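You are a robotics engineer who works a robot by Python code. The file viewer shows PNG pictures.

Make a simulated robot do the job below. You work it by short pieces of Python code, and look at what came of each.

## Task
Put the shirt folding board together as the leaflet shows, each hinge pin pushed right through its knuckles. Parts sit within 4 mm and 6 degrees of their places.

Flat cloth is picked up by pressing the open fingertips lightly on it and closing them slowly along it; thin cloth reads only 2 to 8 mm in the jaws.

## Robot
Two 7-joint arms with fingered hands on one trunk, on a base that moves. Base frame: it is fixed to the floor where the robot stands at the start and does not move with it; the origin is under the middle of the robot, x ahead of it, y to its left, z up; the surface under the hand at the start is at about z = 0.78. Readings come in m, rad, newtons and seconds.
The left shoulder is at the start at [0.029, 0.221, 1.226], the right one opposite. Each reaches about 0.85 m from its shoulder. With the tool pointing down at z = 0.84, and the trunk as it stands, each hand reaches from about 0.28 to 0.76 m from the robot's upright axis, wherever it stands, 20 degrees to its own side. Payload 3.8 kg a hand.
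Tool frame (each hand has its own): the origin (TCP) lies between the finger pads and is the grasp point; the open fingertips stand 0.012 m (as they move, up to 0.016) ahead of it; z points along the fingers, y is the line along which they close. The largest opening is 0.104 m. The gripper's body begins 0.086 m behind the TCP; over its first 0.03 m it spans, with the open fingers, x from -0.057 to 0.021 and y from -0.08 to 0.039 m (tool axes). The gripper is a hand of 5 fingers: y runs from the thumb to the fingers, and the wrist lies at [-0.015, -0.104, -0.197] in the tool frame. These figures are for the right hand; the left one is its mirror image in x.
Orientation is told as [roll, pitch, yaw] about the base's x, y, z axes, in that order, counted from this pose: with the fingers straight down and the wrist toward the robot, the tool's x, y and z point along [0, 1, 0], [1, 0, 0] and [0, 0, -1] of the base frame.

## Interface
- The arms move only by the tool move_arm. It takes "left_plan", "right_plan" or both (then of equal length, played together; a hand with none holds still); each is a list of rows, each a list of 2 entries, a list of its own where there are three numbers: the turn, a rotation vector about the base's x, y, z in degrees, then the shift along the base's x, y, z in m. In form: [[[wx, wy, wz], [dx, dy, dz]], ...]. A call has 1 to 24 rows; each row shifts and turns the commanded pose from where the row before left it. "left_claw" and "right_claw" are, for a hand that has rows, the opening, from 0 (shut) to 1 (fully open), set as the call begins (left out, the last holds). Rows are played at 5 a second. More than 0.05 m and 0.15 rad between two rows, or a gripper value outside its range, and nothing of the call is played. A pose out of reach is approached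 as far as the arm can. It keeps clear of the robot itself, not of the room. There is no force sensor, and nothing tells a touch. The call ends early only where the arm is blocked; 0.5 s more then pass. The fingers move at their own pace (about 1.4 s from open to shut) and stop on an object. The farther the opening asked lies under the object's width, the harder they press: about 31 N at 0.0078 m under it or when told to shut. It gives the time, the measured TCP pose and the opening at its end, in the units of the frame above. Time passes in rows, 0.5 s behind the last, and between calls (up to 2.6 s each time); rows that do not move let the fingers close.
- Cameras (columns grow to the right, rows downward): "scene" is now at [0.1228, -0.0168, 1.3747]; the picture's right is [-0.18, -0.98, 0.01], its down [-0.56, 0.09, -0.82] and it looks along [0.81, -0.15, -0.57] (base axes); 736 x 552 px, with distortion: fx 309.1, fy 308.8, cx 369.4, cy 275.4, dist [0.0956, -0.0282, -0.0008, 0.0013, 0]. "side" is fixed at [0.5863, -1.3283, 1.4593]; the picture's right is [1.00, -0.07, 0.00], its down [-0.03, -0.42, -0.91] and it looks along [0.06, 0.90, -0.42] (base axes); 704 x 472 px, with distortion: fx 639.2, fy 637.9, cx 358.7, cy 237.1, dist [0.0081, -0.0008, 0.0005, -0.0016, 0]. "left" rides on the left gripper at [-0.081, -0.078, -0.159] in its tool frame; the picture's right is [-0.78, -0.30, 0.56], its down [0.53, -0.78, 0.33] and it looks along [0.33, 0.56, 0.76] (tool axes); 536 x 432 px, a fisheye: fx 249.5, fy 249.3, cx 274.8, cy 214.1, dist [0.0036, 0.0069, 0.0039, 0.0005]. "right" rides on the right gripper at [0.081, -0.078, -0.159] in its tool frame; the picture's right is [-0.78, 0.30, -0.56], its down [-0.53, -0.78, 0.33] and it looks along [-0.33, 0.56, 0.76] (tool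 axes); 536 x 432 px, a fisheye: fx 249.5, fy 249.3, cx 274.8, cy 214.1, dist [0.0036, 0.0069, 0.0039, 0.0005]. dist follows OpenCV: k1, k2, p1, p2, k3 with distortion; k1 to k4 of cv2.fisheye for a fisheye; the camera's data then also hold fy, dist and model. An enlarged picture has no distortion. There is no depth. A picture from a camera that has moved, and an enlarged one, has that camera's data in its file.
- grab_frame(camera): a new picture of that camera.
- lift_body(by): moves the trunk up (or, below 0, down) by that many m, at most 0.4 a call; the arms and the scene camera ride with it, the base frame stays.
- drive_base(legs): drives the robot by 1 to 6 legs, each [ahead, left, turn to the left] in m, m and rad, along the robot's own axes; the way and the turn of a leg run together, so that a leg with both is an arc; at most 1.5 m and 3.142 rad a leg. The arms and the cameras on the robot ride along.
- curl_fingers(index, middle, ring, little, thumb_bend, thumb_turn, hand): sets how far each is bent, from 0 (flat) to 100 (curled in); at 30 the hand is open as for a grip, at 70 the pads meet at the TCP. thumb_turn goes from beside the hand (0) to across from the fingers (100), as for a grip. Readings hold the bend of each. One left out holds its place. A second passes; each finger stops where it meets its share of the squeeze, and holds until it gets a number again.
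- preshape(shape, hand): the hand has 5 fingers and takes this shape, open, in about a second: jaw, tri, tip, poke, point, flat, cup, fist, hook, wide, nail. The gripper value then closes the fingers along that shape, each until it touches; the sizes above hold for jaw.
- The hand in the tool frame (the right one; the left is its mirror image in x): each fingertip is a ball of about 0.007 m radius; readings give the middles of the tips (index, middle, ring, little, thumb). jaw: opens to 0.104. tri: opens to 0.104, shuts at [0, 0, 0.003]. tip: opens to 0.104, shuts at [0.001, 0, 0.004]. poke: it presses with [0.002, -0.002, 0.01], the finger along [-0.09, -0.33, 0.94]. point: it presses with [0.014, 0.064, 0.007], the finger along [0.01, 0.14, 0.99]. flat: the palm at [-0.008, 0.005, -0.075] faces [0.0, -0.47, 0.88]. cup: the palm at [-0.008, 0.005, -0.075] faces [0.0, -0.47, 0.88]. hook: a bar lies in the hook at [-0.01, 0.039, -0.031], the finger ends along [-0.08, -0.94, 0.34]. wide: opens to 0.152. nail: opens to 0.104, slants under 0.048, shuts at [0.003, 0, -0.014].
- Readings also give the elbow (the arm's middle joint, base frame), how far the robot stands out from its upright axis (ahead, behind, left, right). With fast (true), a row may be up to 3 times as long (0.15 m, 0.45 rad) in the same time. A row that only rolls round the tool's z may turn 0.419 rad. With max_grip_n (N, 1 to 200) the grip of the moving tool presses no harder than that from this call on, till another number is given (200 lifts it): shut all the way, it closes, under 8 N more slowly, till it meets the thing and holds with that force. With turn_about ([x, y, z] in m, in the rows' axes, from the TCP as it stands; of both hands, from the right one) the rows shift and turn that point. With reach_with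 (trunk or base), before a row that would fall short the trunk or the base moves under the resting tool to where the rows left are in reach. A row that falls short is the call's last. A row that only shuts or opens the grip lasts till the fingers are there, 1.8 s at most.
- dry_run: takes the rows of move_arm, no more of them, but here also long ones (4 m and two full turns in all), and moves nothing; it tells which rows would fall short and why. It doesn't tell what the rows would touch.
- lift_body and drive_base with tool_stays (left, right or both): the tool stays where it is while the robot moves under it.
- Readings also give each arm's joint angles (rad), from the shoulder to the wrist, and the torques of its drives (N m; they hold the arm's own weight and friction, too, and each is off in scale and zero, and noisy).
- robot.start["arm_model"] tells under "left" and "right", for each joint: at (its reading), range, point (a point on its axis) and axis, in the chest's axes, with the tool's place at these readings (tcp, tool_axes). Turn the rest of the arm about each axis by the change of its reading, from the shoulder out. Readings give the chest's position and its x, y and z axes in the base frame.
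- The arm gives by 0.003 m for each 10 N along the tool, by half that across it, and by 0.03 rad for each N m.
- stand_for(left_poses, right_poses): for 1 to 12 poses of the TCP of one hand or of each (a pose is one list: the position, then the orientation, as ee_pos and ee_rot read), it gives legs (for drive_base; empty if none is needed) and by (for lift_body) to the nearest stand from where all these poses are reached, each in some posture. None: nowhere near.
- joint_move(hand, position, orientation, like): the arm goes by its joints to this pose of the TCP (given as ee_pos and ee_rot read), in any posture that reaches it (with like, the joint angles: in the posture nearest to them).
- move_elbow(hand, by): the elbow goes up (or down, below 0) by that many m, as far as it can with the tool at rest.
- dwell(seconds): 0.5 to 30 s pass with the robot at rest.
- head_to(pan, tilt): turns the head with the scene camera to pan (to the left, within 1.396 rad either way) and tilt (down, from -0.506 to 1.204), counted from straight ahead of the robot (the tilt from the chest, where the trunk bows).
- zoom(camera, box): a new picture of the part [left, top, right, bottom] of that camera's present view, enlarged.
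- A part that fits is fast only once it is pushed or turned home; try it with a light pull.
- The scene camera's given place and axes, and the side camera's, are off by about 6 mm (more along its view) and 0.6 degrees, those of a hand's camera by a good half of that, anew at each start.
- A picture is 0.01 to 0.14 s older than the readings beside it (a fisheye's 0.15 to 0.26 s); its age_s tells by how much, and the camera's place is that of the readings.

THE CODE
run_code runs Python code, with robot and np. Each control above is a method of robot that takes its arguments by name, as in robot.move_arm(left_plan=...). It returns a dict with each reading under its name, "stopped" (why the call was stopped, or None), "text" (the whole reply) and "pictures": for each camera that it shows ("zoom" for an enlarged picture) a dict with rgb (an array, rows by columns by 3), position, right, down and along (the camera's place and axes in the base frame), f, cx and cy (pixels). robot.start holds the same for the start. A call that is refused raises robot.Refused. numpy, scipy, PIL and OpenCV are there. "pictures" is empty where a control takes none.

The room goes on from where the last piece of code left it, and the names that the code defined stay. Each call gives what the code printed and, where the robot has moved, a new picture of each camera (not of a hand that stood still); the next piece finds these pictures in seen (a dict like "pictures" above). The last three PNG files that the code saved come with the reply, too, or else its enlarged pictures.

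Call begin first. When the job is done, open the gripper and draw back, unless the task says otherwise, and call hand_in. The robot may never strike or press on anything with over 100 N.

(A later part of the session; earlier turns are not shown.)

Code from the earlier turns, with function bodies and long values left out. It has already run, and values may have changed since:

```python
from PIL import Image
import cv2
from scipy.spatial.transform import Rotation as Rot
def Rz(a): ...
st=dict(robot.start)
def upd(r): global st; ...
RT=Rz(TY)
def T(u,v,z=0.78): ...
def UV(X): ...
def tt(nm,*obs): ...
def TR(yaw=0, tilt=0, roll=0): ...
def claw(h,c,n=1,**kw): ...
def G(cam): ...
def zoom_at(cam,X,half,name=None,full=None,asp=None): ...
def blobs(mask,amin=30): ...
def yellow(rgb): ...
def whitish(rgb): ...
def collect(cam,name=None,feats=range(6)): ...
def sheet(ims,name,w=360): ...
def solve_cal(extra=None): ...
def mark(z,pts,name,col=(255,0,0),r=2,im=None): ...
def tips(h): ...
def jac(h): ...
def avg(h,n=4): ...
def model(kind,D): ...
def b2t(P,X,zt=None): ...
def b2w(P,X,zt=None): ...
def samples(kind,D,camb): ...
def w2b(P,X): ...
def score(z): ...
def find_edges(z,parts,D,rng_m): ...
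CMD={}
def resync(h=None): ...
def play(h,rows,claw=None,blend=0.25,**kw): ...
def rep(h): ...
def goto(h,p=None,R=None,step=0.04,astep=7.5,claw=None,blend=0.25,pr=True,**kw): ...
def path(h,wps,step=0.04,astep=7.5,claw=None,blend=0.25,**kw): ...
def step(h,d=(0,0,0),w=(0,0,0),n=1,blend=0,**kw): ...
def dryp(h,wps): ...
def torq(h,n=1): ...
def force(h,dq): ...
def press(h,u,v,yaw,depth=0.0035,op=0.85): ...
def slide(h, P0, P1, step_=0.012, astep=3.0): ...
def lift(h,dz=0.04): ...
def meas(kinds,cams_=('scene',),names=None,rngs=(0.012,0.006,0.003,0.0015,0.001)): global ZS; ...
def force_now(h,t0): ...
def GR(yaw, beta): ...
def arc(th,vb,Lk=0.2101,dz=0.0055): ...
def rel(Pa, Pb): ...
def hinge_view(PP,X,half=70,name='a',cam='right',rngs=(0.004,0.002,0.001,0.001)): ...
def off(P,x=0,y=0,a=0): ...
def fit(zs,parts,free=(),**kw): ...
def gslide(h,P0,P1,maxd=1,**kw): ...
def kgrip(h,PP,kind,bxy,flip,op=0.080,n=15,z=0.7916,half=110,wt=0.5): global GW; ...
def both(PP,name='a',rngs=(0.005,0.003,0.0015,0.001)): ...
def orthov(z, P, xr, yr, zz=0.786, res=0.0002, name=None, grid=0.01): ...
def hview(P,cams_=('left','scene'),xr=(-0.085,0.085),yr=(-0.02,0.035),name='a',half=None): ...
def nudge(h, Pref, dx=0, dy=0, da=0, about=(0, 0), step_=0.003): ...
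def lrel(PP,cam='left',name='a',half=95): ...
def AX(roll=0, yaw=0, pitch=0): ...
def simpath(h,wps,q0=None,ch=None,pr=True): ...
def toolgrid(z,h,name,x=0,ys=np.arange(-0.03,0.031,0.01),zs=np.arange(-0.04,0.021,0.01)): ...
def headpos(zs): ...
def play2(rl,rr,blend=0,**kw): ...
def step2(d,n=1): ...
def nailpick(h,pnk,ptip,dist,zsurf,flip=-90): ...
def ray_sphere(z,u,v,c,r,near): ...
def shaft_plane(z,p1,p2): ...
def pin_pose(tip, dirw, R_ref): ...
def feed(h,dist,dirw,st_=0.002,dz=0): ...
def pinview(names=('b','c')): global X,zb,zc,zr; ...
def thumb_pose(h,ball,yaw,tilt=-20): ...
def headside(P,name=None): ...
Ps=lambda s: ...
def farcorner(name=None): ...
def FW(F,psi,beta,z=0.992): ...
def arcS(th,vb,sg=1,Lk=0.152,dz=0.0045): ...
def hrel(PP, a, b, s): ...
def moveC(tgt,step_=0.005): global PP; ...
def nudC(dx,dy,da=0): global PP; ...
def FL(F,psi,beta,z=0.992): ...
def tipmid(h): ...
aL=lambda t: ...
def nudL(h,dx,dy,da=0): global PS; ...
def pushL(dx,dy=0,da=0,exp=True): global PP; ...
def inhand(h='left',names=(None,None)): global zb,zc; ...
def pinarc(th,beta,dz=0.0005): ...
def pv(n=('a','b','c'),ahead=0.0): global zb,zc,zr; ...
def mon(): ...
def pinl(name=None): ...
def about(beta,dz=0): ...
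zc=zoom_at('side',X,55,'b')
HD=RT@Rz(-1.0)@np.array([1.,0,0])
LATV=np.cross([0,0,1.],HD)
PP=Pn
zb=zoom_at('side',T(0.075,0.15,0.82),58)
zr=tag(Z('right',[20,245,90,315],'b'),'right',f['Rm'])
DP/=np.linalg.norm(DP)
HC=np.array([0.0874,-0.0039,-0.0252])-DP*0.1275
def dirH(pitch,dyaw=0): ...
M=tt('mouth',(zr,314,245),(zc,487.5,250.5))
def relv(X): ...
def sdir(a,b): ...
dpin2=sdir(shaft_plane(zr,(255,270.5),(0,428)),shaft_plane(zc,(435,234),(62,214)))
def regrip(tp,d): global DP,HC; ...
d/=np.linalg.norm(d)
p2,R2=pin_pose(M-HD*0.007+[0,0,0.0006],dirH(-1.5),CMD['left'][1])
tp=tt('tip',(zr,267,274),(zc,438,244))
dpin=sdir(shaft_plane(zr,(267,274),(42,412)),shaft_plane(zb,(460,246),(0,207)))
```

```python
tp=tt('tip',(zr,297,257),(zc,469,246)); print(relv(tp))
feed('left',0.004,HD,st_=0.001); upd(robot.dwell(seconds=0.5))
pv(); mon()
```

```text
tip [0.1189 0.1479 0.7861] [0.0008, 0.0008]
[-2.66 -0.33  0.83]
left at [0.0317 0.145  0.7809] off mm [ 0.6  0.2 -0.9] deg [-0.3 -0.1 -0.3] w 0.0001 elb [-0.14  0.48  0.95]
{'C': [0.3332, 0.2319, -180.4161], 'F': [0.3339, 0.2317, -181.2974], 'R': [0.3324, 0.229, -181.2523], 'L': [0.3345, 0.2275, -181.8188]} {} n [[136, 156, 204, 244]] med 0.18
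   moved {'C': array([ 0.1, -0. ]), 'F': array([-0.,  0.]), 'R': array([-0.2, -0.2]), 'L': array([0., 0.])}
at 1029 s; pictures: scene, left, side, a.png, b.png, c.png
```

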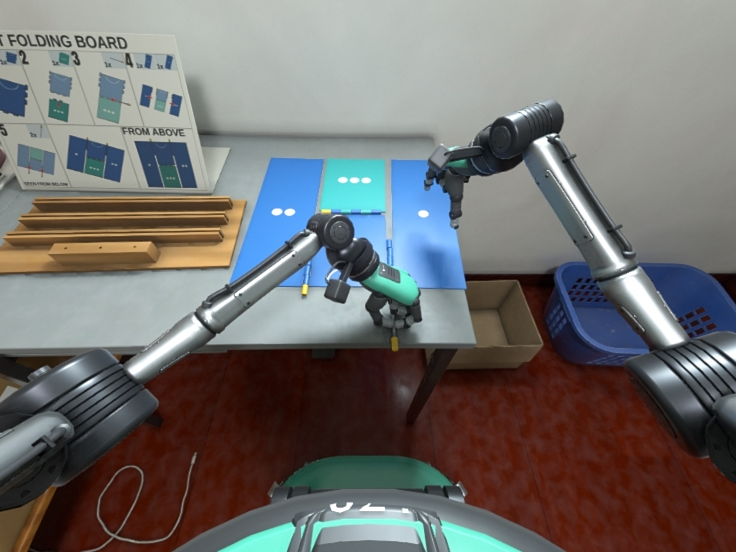

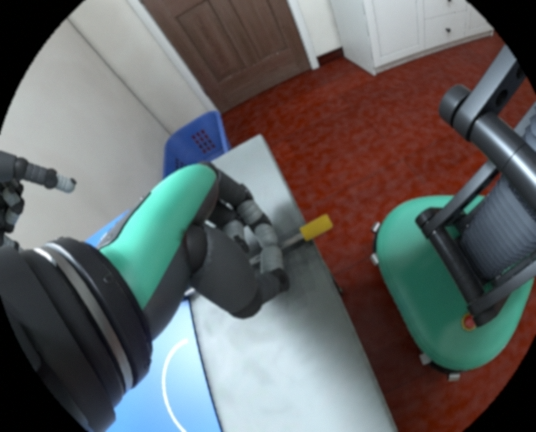

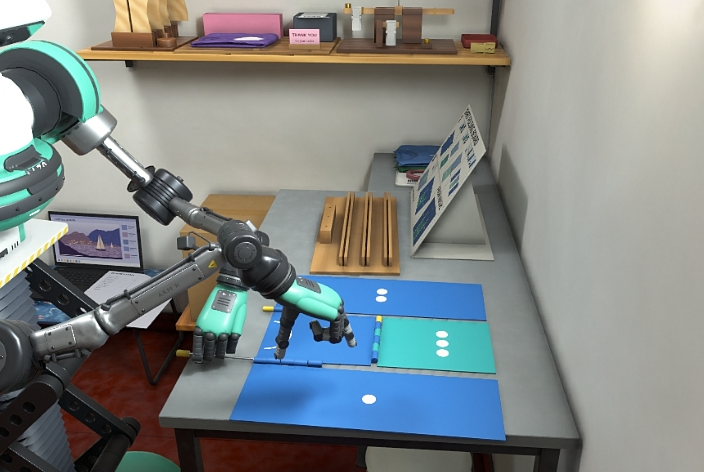

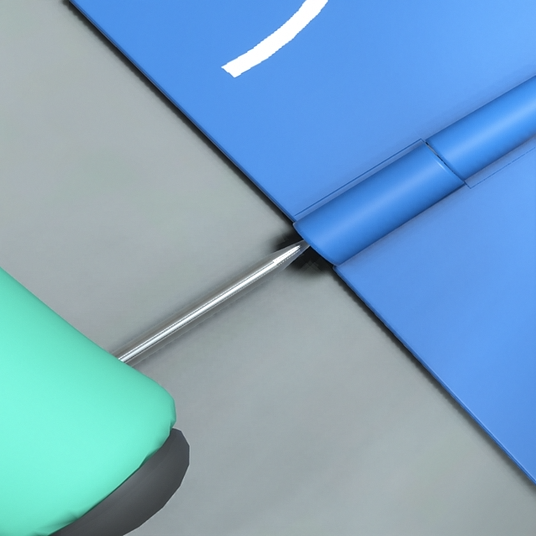

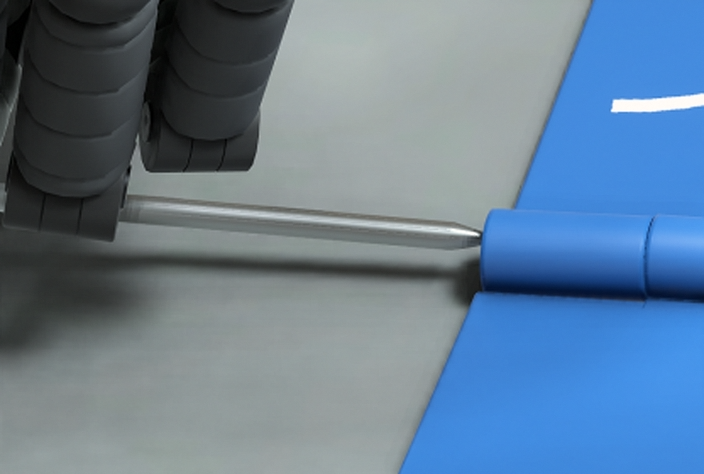

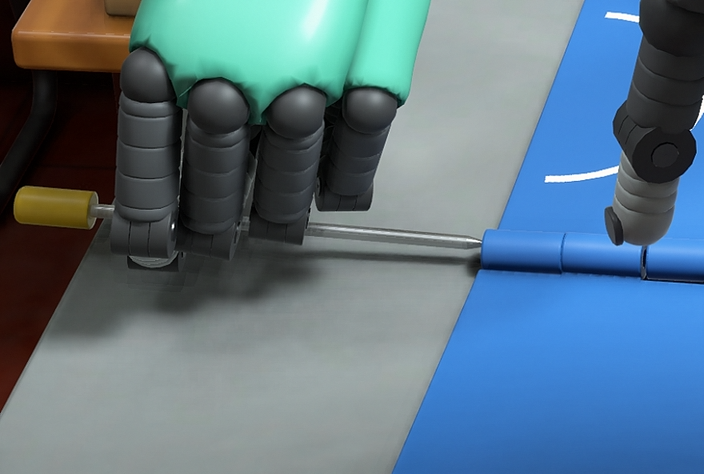

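```python
c0=tt('cone start',(zr,277,259),(zc,450,235.5)); print(relv(c0))
dpin=sdir(shaft_plane(zr,(277,259),(123,358)),shaft_plane(zb,(468,242),(16,204)))
print(relv(c0+dpin*0.0072))
im=cv2.resize(zr['rgb'][200:300,250:350],None,fx=6,fy=6,interpolation=cv2.INTER_CUBIC); Image.fromarray(im).save('a.png')
zl=zoom_at('left',M,22,'b')
zs=zoom_at('scene',M,22,'c')
```

```text
cone start [0.1163 0.1495 0.7867] [0.0003, 0.0003]
[-5.23  1.21  1.35]
yaw 0.74 pitch -3.0
[1.96 1.43 0.97]
at 1029 s; pictures: a.png, b.png, c.png
```

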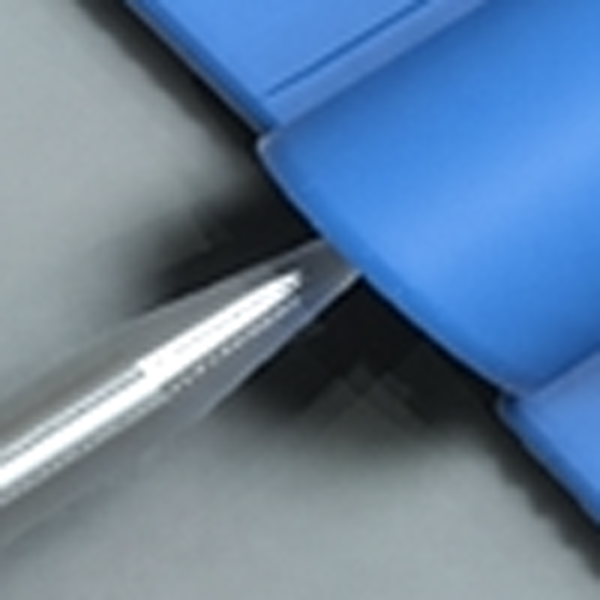

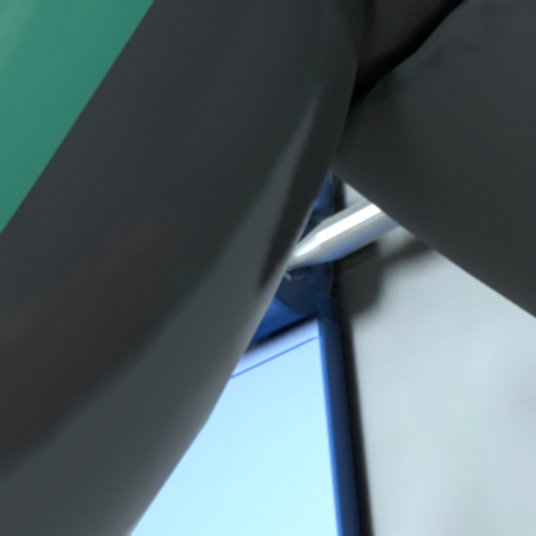

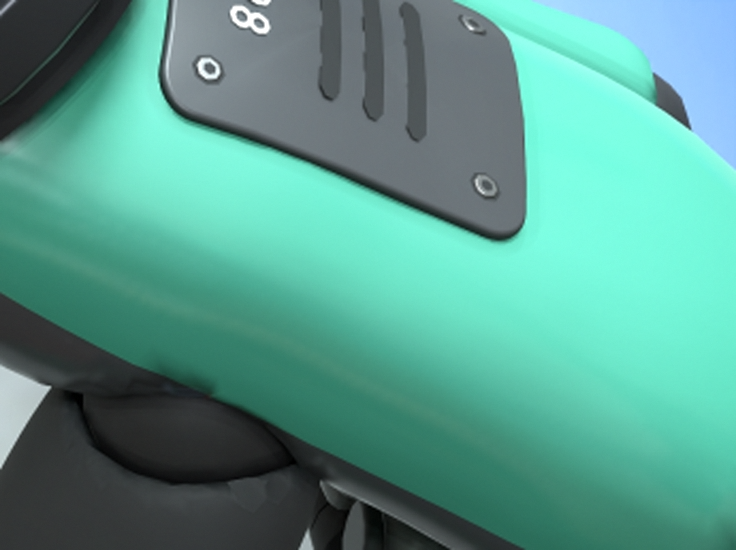

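```python
goto('left',CMD['left'][0]-LATV*0.0006+[0,0,-0.001]+HD*0.001,step=0.001,blend=0,pr=False)
feed('left',0.003,HD,st_=0.001); upd(robot.dwell(seconds=0.5))
pv(); mon()
```

```text
left at [0.0359 0.1442 0.7791] off mm [ 0.8  0.2 -1.7] deg [-0.3 -0.1 -0.3] w 0.0001 elb [-0.13  0.47  0.95]
{'C': [0.3332, 0.2319, -180.416], 'F': [0.3339, 0.2317, -181.3006], 'R': [0.3324, 0.229, -181.2519], 'L': [0.3345, 0.2274, -181.8221]} {} n [[135, 156, 205, 244]] med 0.18
   moved {'C': array([ 0.1, -0. ]), 'F': array([-0., -0.]), 'R': array([-0.2, -0.2]), 'L': array([0., 0.])}
at 1032 s; pictures: scene, left, side, a.png, b.png, c.png
```

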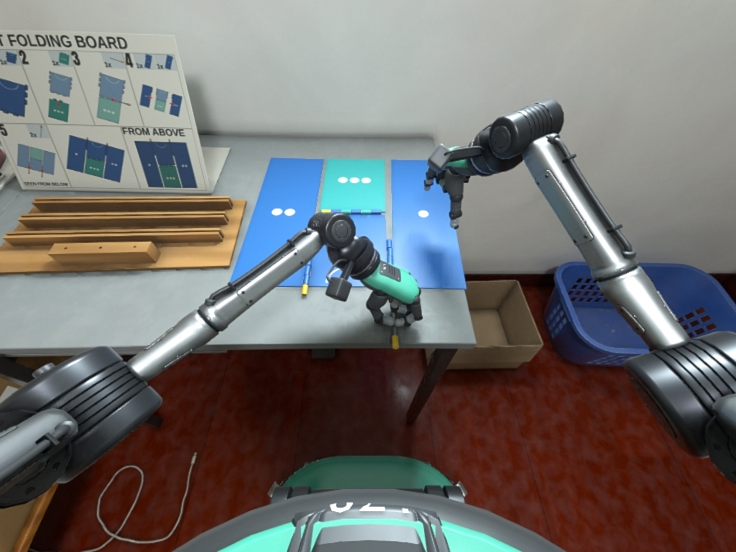

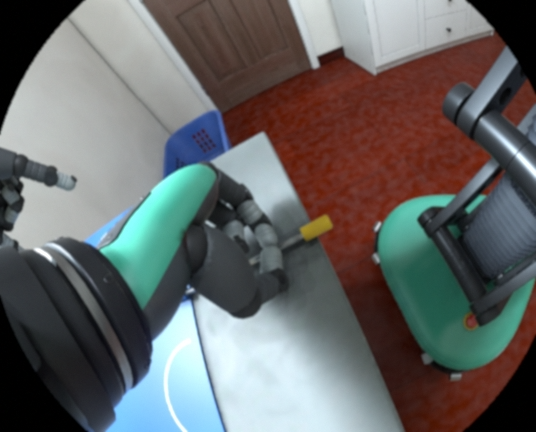

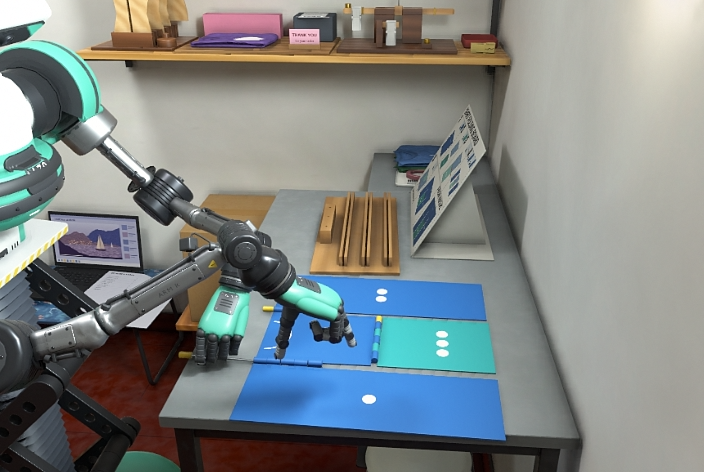

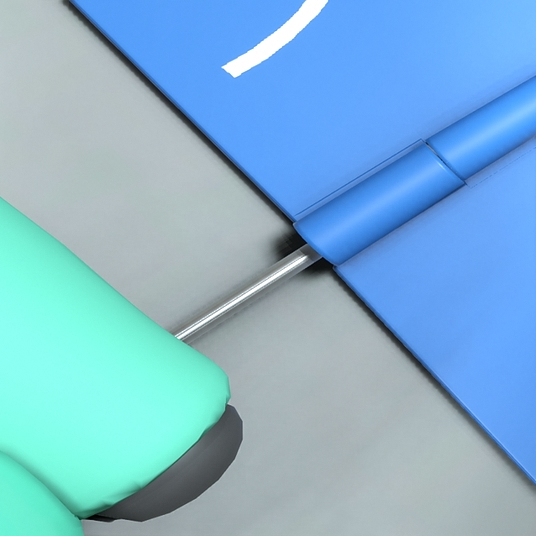

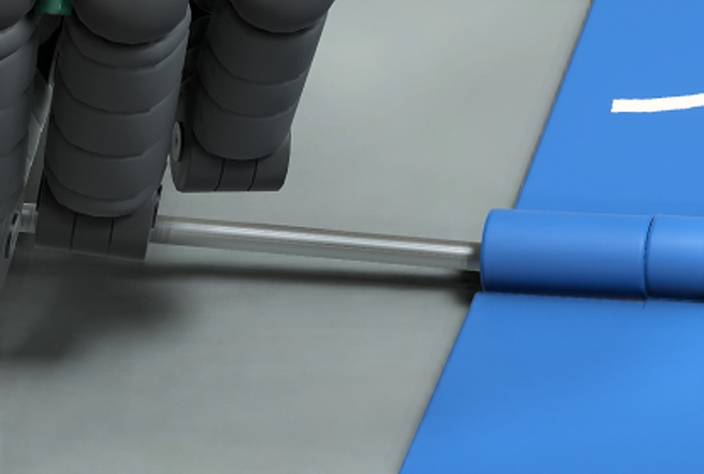

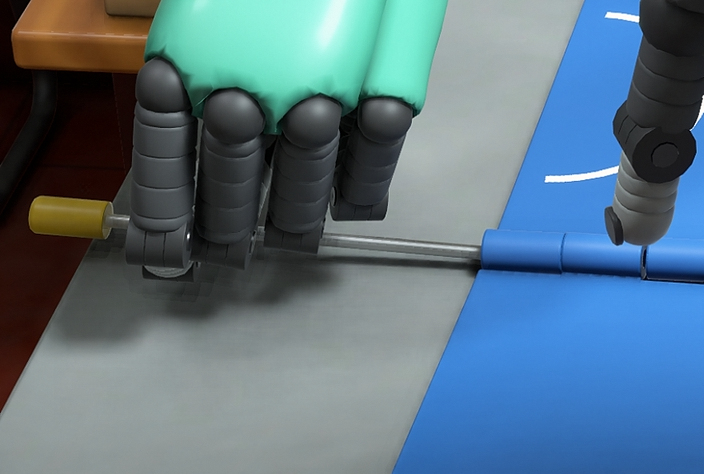

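```python
p,R=CMD['left']
Q=Rot.from_rotvec(-LATV*np.radians(1.0)).as_matrix()
print((Q@HD)@RT)
pn=M+Q@(p-M)+[0,0,0.0004]; Rn=Q@R
print(UV(pn)-UV(p))
goto('left',pn+HD*0.006,Rn,step=0.0015,astep=0.3,blend=0); upd(robot.dwell(seconds=0.5))
m=mon()
for i in range(2):
    if m>0.8: break
    feed('left',0.006,HD,st_=0.0015); m=mon()
pv()
```

```text
[ 0.9997 -0.0174  0.0175]
[ 0.0001 -0.     -0.0011]
left at [0.042  0.1425 0.779 ] off mm [ 0.9 -1.4 -0.7] deg [-0.1 -0.1 -0.1] w 0.0001 elb [-0.13  0.48  0.96]
{'C': [0.3332, 0.2319, -180.4161], 'F': [0.3339, 0.2317, -181.2972], 'R': [0.3324, 0.229, -181.2523], 'L': [0.3345, 0.2275, -181.8192]} {} n [[136, 156, 205, 244]] med 0.18
   moved {'C': array([ 0.1, -0. ]), 'F': array([-0., -0.]), 'R': array([-0.2, -0.2]), 'L': array([0., 0.])}
left at [0.0475 0.1443 0.7785] off mm [ 0.4  0.5 -1.2] deg [-0.1  0.  -0.3] w 0.0001 elb [-0.13  0.47  0.96]
{'C': [0.3332, 0.2319, -180.4197], 'F': [0.3339, 0.2317, -181.3033], 'R': [0.3324, 0.229, -181.2477], 'L': [0.3345, 0.2275, -181.8166]} {} n [[136, 157, 205, 243]] med 0.18
   moved {'C': array([ 0.1, -0. ]), 'F': array([ 0., -0.]), 'R': array([-0.2, -0.2]), 'L': array([0., 0.])}
left at [0.0537 0.1435 0.7788] off mm [ 0.5 -0.3 -0.9] deg [-0.1  0.  -0.1] w 0.0001 elb [-0.13  0.47  0.96]
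{'C': [0.3332, 0.2319, -180.4157], 'F': [0.3339, 0.2317, -181.2983], 'R': [0.3324, 0.229, -181.2464], 'L': [0.3345, 0.2275, -181.8215]} {} n [[134, 156, 205, 244]] med 0.18
   moved {'C': array([ 0.1, -0. ]), 'F': array([-0., -0.]), 'R': array([-0.2, -0.2]), 'L': array([0., 0.])}
at 1037 s; pictures: scene, left, side, a.png, b.png, c.png
```

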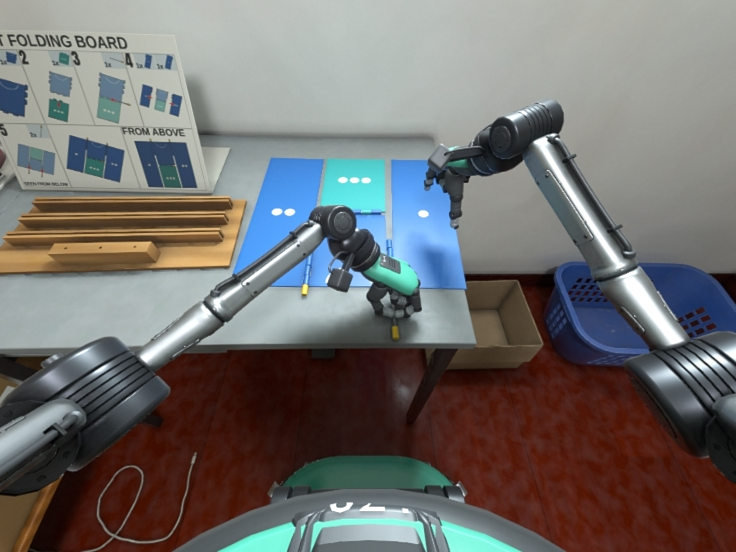

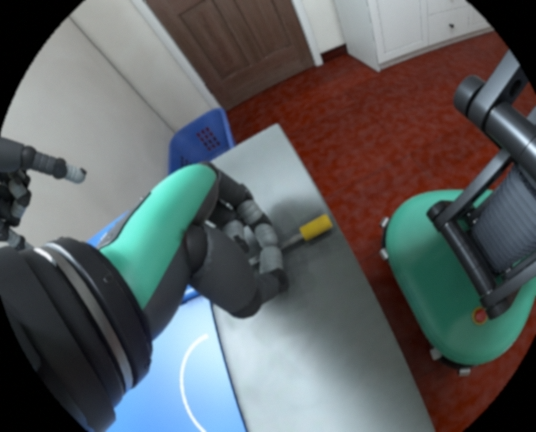

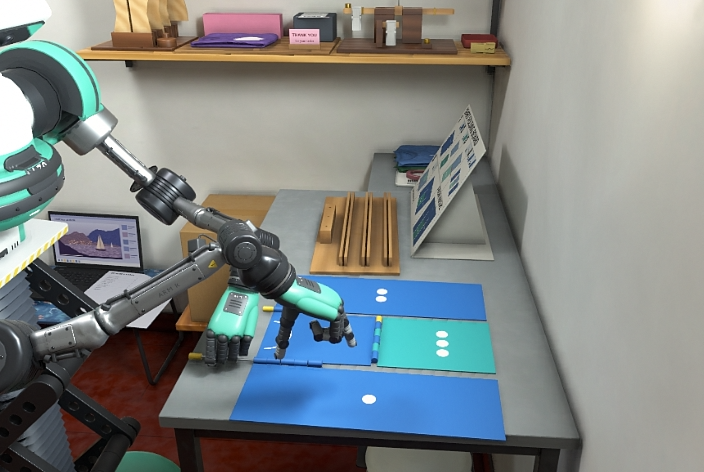

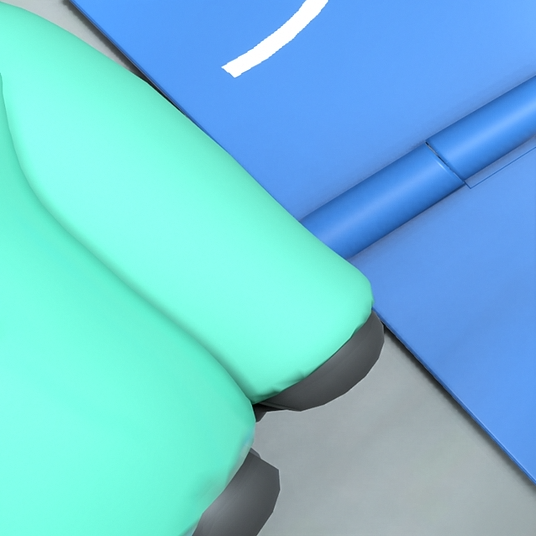

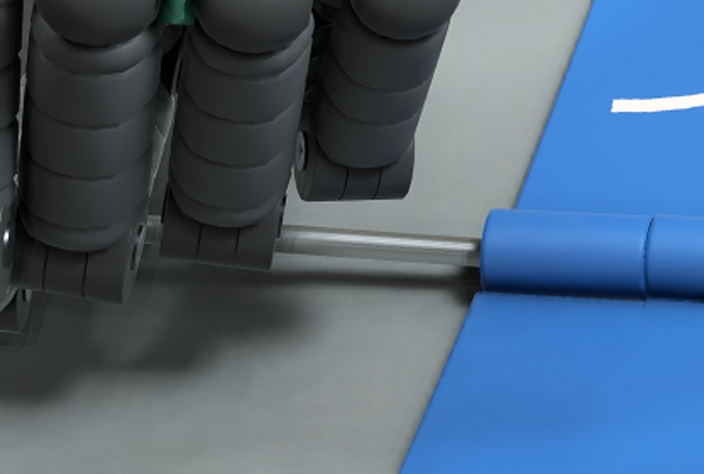

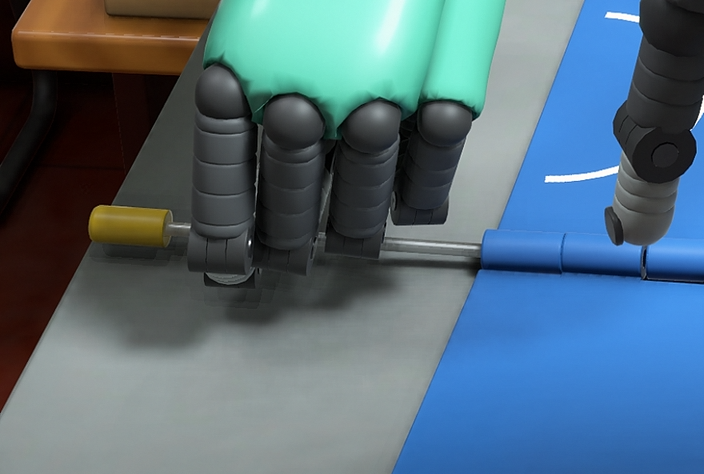

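```python
p,R=CMD['left']; pin_c=p+R@np.array([-0.0035,-0.001,-0.0075])
Q=Rot.from_rotvec(-LATV*np.radians(2.0)).as_matrix()
pn=pin_c+Q@(p-pin_c); Rn=Q@R
goto('left',pn+HD*0.005,Rn,step=0.0015,astep=0.5,blend=0); upd(robot.dwell(seconds=0.5))
m=mon()
for i in range(4):
    if m>1.2: break
    feed('left',0.006,HD,st_=0.0015); m=mon()
pv()
```

```text
left at [0.0598 0.1443 0.7794] off mm [ 1.4  0.7 -0.3] deg [-0.  -0.1 -0.1] w 0.0001 elb [-0.13  0.47  0.96]
{'C': [0.3332, 0.2319, -180.4172], 'F': [0.3339, 0.2317, -181.3016], 'R': [0.3324, 0.229, -181.2442], 'L': [0.3345, 0.2275, -181.8177]} {} n [[136, 157, 205, 243]] med 0.18
   moved {'C': array([ 0.1, -0. ]), 'F': array([-0., -0.]), 'R': array([-0.2, -0.2]), 'L': array([0., 0.])}
left at [0.0651 0.1436 0.7775] off mm [ 0.7  0.1 -2.2] deg [-0.   0.1 -0.1] w 0.0001 elb [-0.13  0.47  0.96]
{'C': [0.3332, 0.2319, -180.4143], 'F': [0.3339, 0.2317, -181.2993], 'R': [0.3324, 0.229, -181.2468], 'L': [0.3345, 0.2275, -181.8153]} {} n [[135, 156, 201, 243]] med 0.18
   moved {'C': array([ 0.1, -0. ]), 'F': array([-0., -0.]), 'R': array([-0.2, -0.2]), 'L': array([0., 0.])}
left at [0.0701 0.1443 0.7801] off mm [-0.4  0.9  0.4] deg [-0.1  0.1 -0.1] w 0.0001 elb [-0.12  0.47  0.96]
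{'C': [0.3332, 0.232, -180.4131], 'F': [0.3339, 0.2317, -181.2943], 'R': [0.3324, 0.229, -181.2448], 'L': [0.3346, 0.2275, -181.826]} {} n [[139, 156, 203, 242]] med 0.18
   moved {'C': array([ 0.1, -0. ]), 'F': array([-0., -0.]), 'R': array([-0.2, -0.3]), 'L': array([ 0., -0.])}
left at [0.0782 0.1438 0.7787] off mm [ 1.8  0.5 -1. ] deg [-0.  -0.1 -0.1] w 0.0001 elb [-0.12  0.46  0.97]
{'C': [0.3333, 0.2326, -180.2964], 'F': [0.3339, 0.2317, -181.3208], 'R': [0.3324, 0.2289, -181.2264], 'L': [0.3347, 0.2275, -181.8456]} {} n [[138, 157, 201, 246]] med 0.22
   moved {'C': array([0.4, 0. ]), 'F': array([ 0.1, -0. ]), 'R': array([-0.3, -0.3]), 'L': array([ 0.1, -0.2])}
left at [0.0837 0.1437 0.7788] off mm [ 1.2  0.5 -0.9] deg [-0.   0.1 -0.1] w 0.0001 elb [-0.11  0.46  0.97]
{'C': [0.334, 0.2327, -180.3662], 'F': [0.3347, 0.232, -181.1238], 'R': [0.3331, 0.229, -181.1135], 'L': [0.3358, 0.2269, -181.8244]} {} n [[107, 150, 203, 242]] med 0.21
   moved {'C': array([ 0.8, -0.7]), 'F': array([-0.2, -0.5]), 'R': array([-0.5, -0.8]), 'L': array([-0.5, -1.3])}
at 1045 s; pictures: scene, left, side, a.png, b.png, c.png
```

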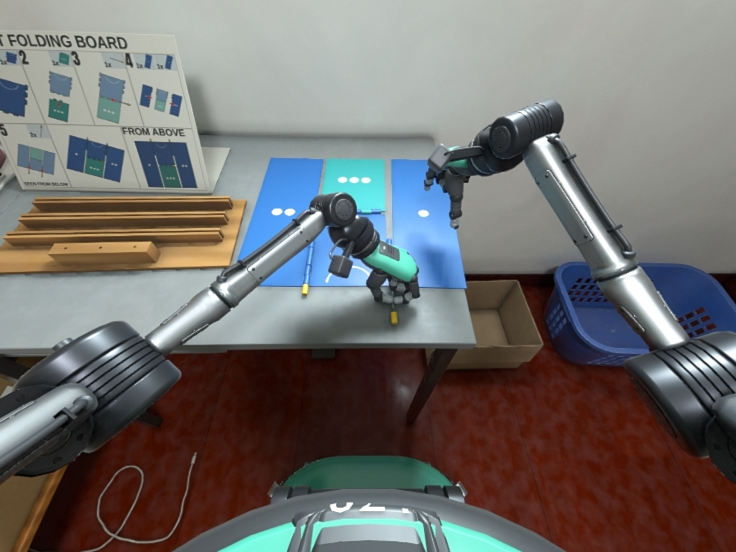

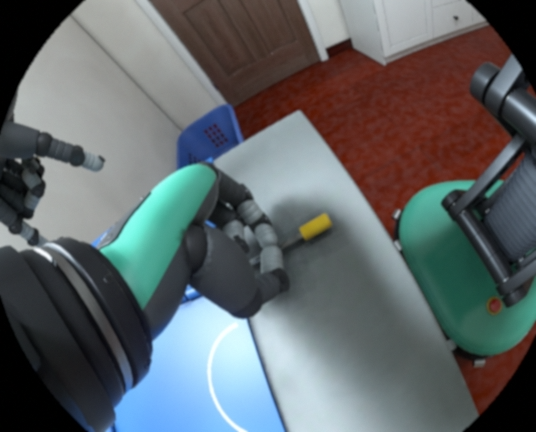

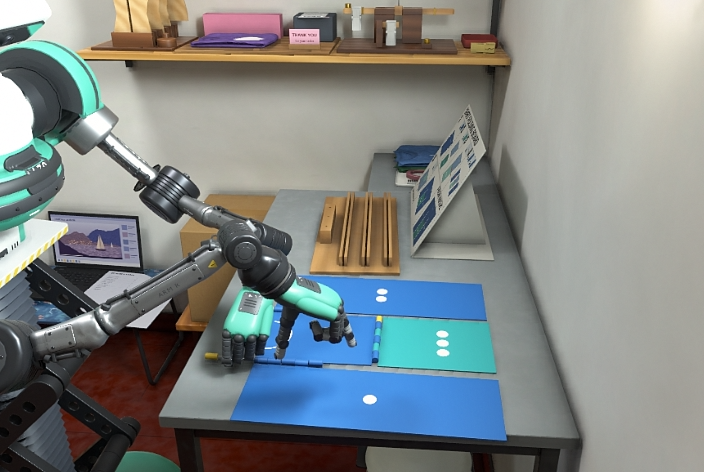

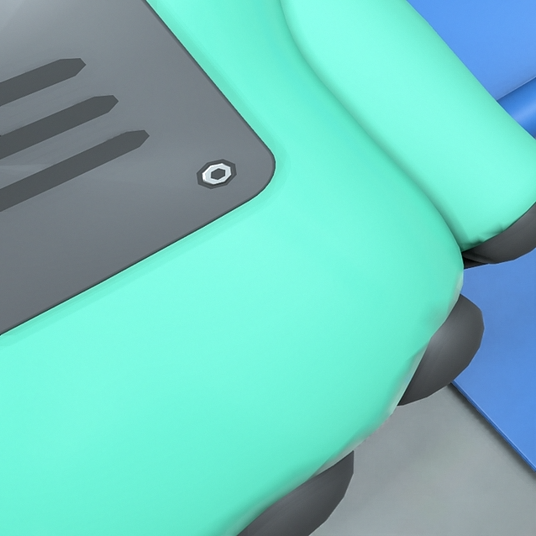

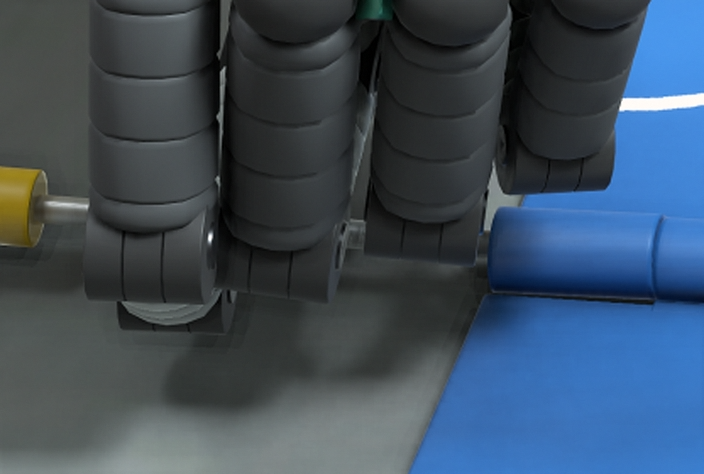

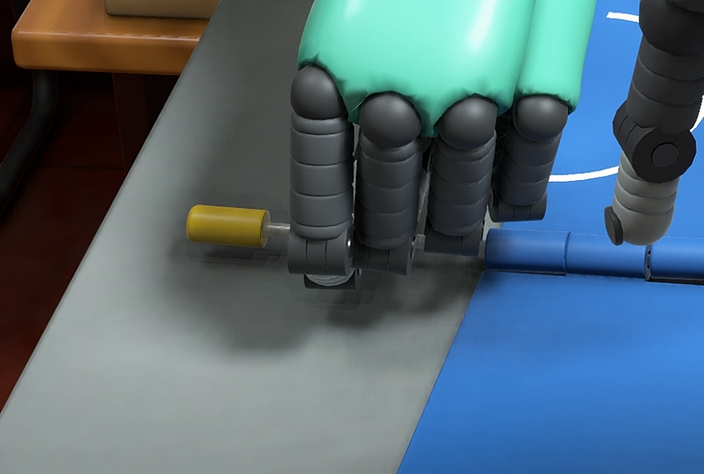

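```python
path('right',[(T(0.22,-0.08,0.95),TR(20)),(T(0.04,-0.25,0.97),TR(20))])
claw('left',0.017/0.104); claw('left',0.017/0.104)
lift('left',0.07)
goto('left',T(0.04,0.26,0.88),TR(-45))
upd(robot.dwell(seconds=0.5))
Pn=meas(PP,cams_=('scene','side'),rngs=(0.003,0.002,0.001,0.001))
hrel(Pn,'C','L',-1)
hview(Pn['C'],cams_=('scene','side'),xr=(-0.11,-0.06),yr=(0.08,0.31),name='c')
print(headside(Pn['C'],'b'))
```

```text
right at [ 0.0404 -0.2508  0.9713] off mm [ 0.3 -0.6  1. ] deg [ 0.2 -0.2  0.2] w 0.0935 elb [-0.33 -0.24  0.99]
left width 0.0164 bend [73.0, 93.0, 97.0, 98.0, 50.0, 100.0] t 1049.3
left width 0.0164 bend [73.0, 93.0, 95.0, 96.0, 50.0, 100.0] t 1049.7
left at [0.0419 0.2607 0.8784] off mm [ 1.4  0.5 -1.2] deg [-0.   0.1 -0.1] w 0.0164 elb [-0.21  0.59  0.97]
{'C': [0.3337, 0.2319, -180.2522], 'F': [0.3348, 0.2318, -181.3499], 'R': [0.3324, 0.2287, -181.317], 'L': [0.3361, 0.2265, -181.9222]} {} n [[119, 188, 204, 282], [145, 152, 251, 236]] med 0.23
  L in C: dx neck 0.42 dx inner -2.38 dy 0.04 da -1.67
scene camera in board frame [-0.037  0.554  0.519]
side camera in board frame [-0.99  -0.04   0.678]
[-86.8526 285.3496   5.8   ]
at 1055 s; pictures: scene, right, left, side, c.png, b.png
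```

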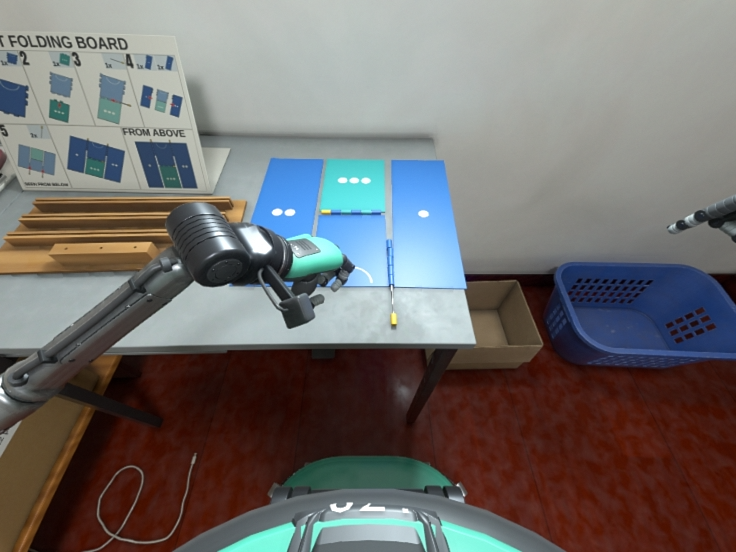

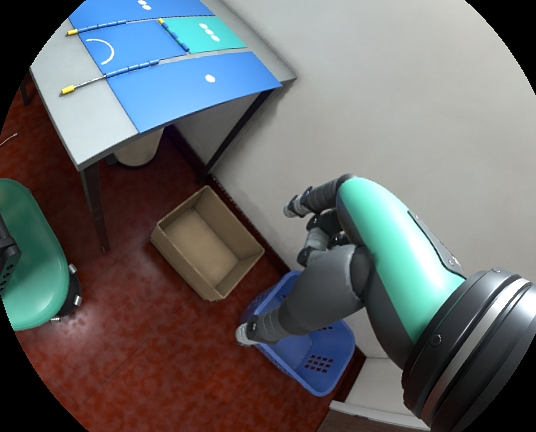

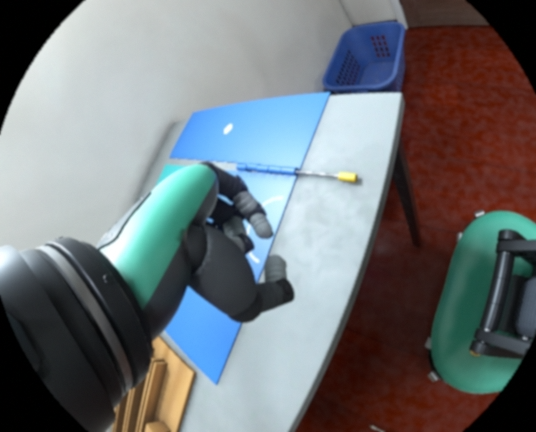

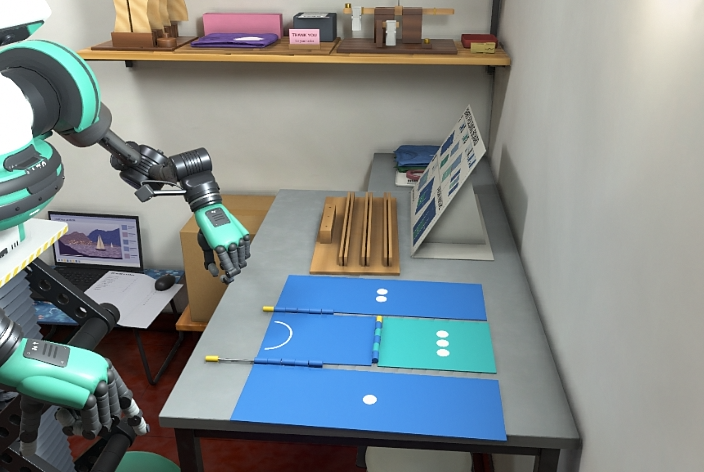

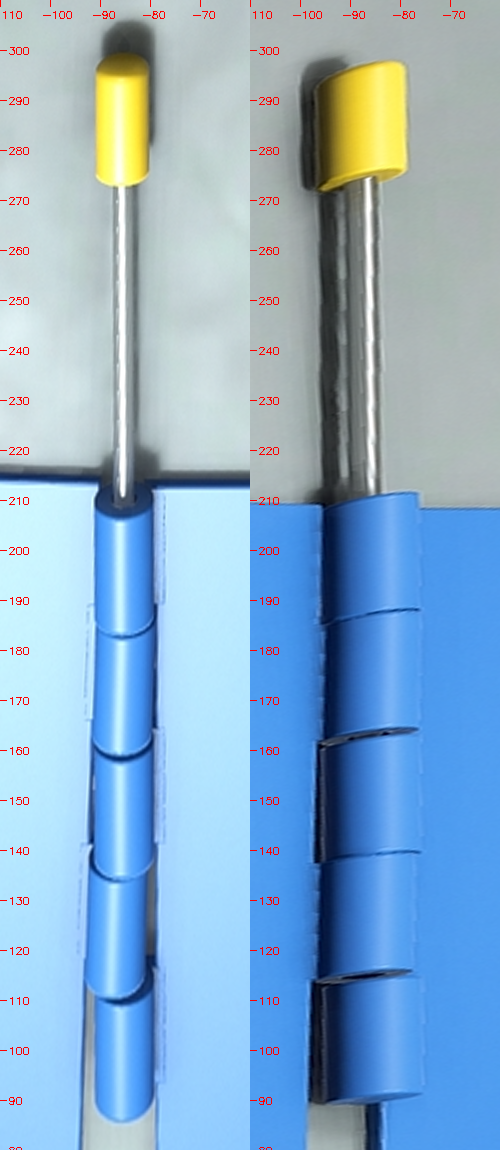

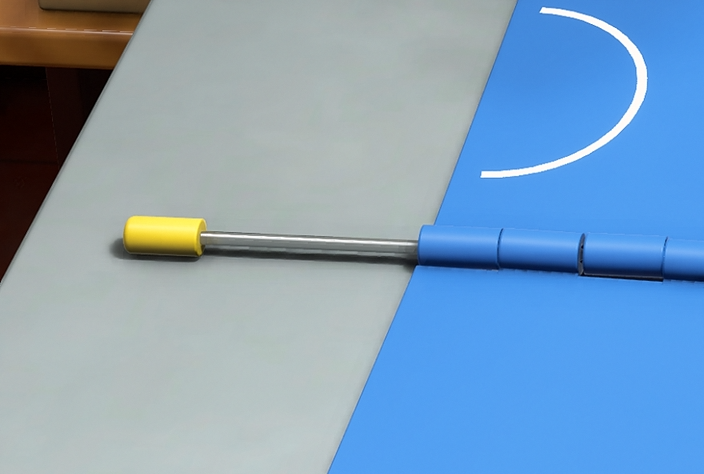

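```python
PP=Pn; Pc=PP['C']; PM=meas(PP,cams_=('side',),rngs=(0.003,0.002,0.001,0.001))
yawH=-0.8; HD=RT@Rz(yawH)@np.array([1.,0,0]); LATV=RT@Rz(yawH)@np.array([0,1.,0])
goto('left',T(0.08,0.2,0.89),TR(yawH,-20))
upd(robot.preshape(shape='tip',hand='left')); resync('left')
claw('left',0.9,max_grip_n=5); claw('left',0.9)
print(st['left_fingertips'])
ball=b2w(Pc,[-0.0857-0.0018,0.2853+0.025,0.009])[0]
pt,Rt=thumb_pose('left',ball,yawH); print(UV(ball),UV(pt))
print(UV(np.array(st['left_fingertips'])@Rt.T+pt))
goto('left',pt+[0,0,0.05],Rt); goto('left',pt+[0,0,0.015],Rt,step=0.01); upd(robot.dwell(seconds=0.5))
zb=zoom_at('side',b2w(Pc,[-0.0857,0.27,0.01])[0],58,'b'); zs=zoom_at('scene',b2w(Pc,[-0.0857,0.29,0.01])[0],40,'a'); zl=zoom_at('left',b2w(Pc,[-0.0857,0.29,0.01])[0],60,'c')
```

```text
{'C': [0.3339, 0.2319, -180.1848], 'F': [0.3347, 0.2319, -181.1063], 'R': [0.333, 0.2289, -181.0962], 'L': [0.3357, 0.2267, -181.7771]} {} n [[157, 154, 255, 235]] med 0.21
left at [0.079  0.2027 0.8892] off mm [-0.8  2.1 -0.6] deg [-0.2  0.  -0.1] w 0.0164 elb [-0.24  0.48  0.91]
left width 0.0914 bend [34.0, 93.0, 95.0, 96.0, 34.0, 97.0] t 1058.3
left width 0.0911 bend [34.0, 93.0, 95.0, 96.0, 34.0, 97.0] t 1058.6
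[[0.0002, 0.0534, 0.0029], [0.0087, -0.0041, -0.0475], [0.025, -0.0069, -0.0551], [0.0362, -0.0076, -0.0622], [-0.0004, -0.0546, 0.0028]]
[0.023  0.1457 0.789 ] [0.0734 0.1454 0.8103]
[[0.1246 0.1449 0.8258]
 [0.0534 0.1544 0.8535]
 [0.0484 0.1708 0.8597]
 [0.0455 0.182  0.8662]
 [0.023  0.1457 0.789 ]]
left at [0.0738 0.1428 0.86  ] off mm [ 0.3 -2.  -0.2] deg [0.3 0.1 0.5] w 0.0911 elb [-0.23  0.44  0.91]
left at [0.073  0.1447 0.8269] off mm [-0.3 -0.5  1.2] deg [0.1 0.1 0.4] w 0.0911 elb [-0.24  0.44  0.9 ]
at 1062 s; pictures: scene, left, side, b.png, a.png, c.png
```

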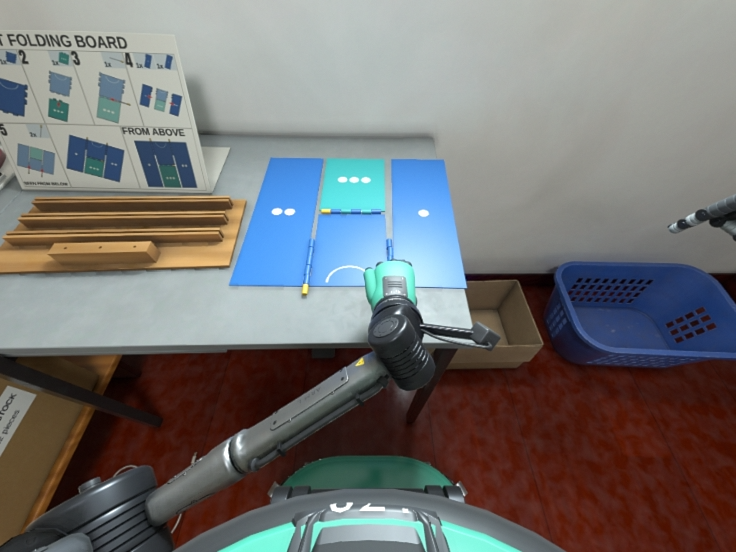

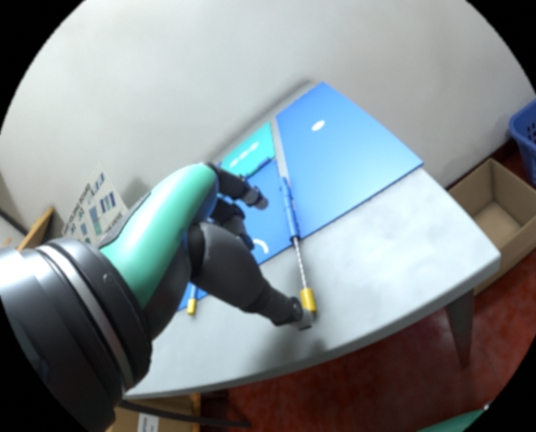

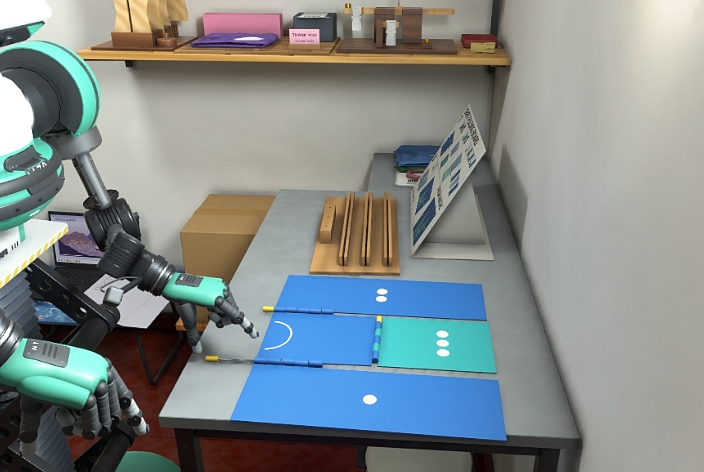

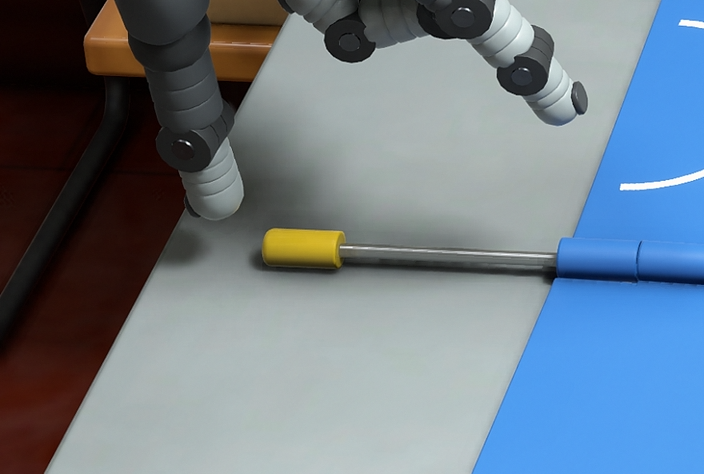

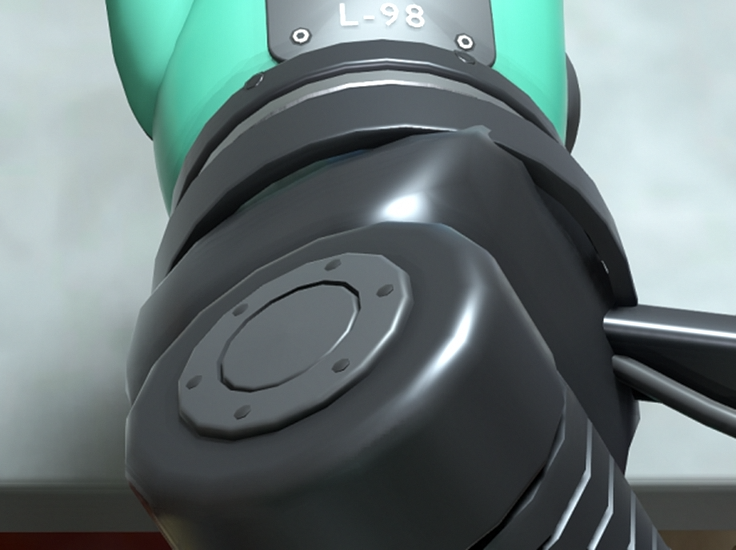

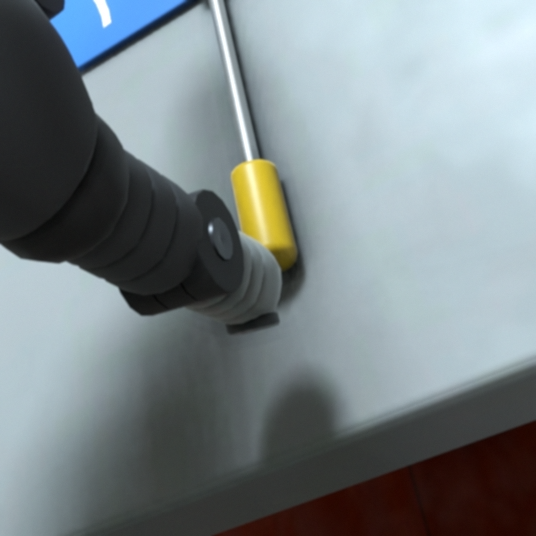

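```python
goto('left',pt,Rt,step=0.004,blend=0); upd(robot.dwell(seconds=0.7))
zb=zoom_at('side',b2w(Pc,[-0.0857,0.29,0.01])[0],30,'b'); zl=zoom_at('left',b2w(Pc,[-0.0857,0.29,0.01])[0],50,'c')
print(w2b(Pc,tips('left')[4])*1000)
```

```text
left at [0.0729 0.1428 0.812 ] off mm [-0.5 -2.7  1.7] deg [ 0.3  0.1 -0.1] w 0.0911 elb [-0.24  0.45  0.9 ]
[-87.9447 310.2039  11.0964]
at 1063 s; pictures: scene, left, side, b.png, c.png
```

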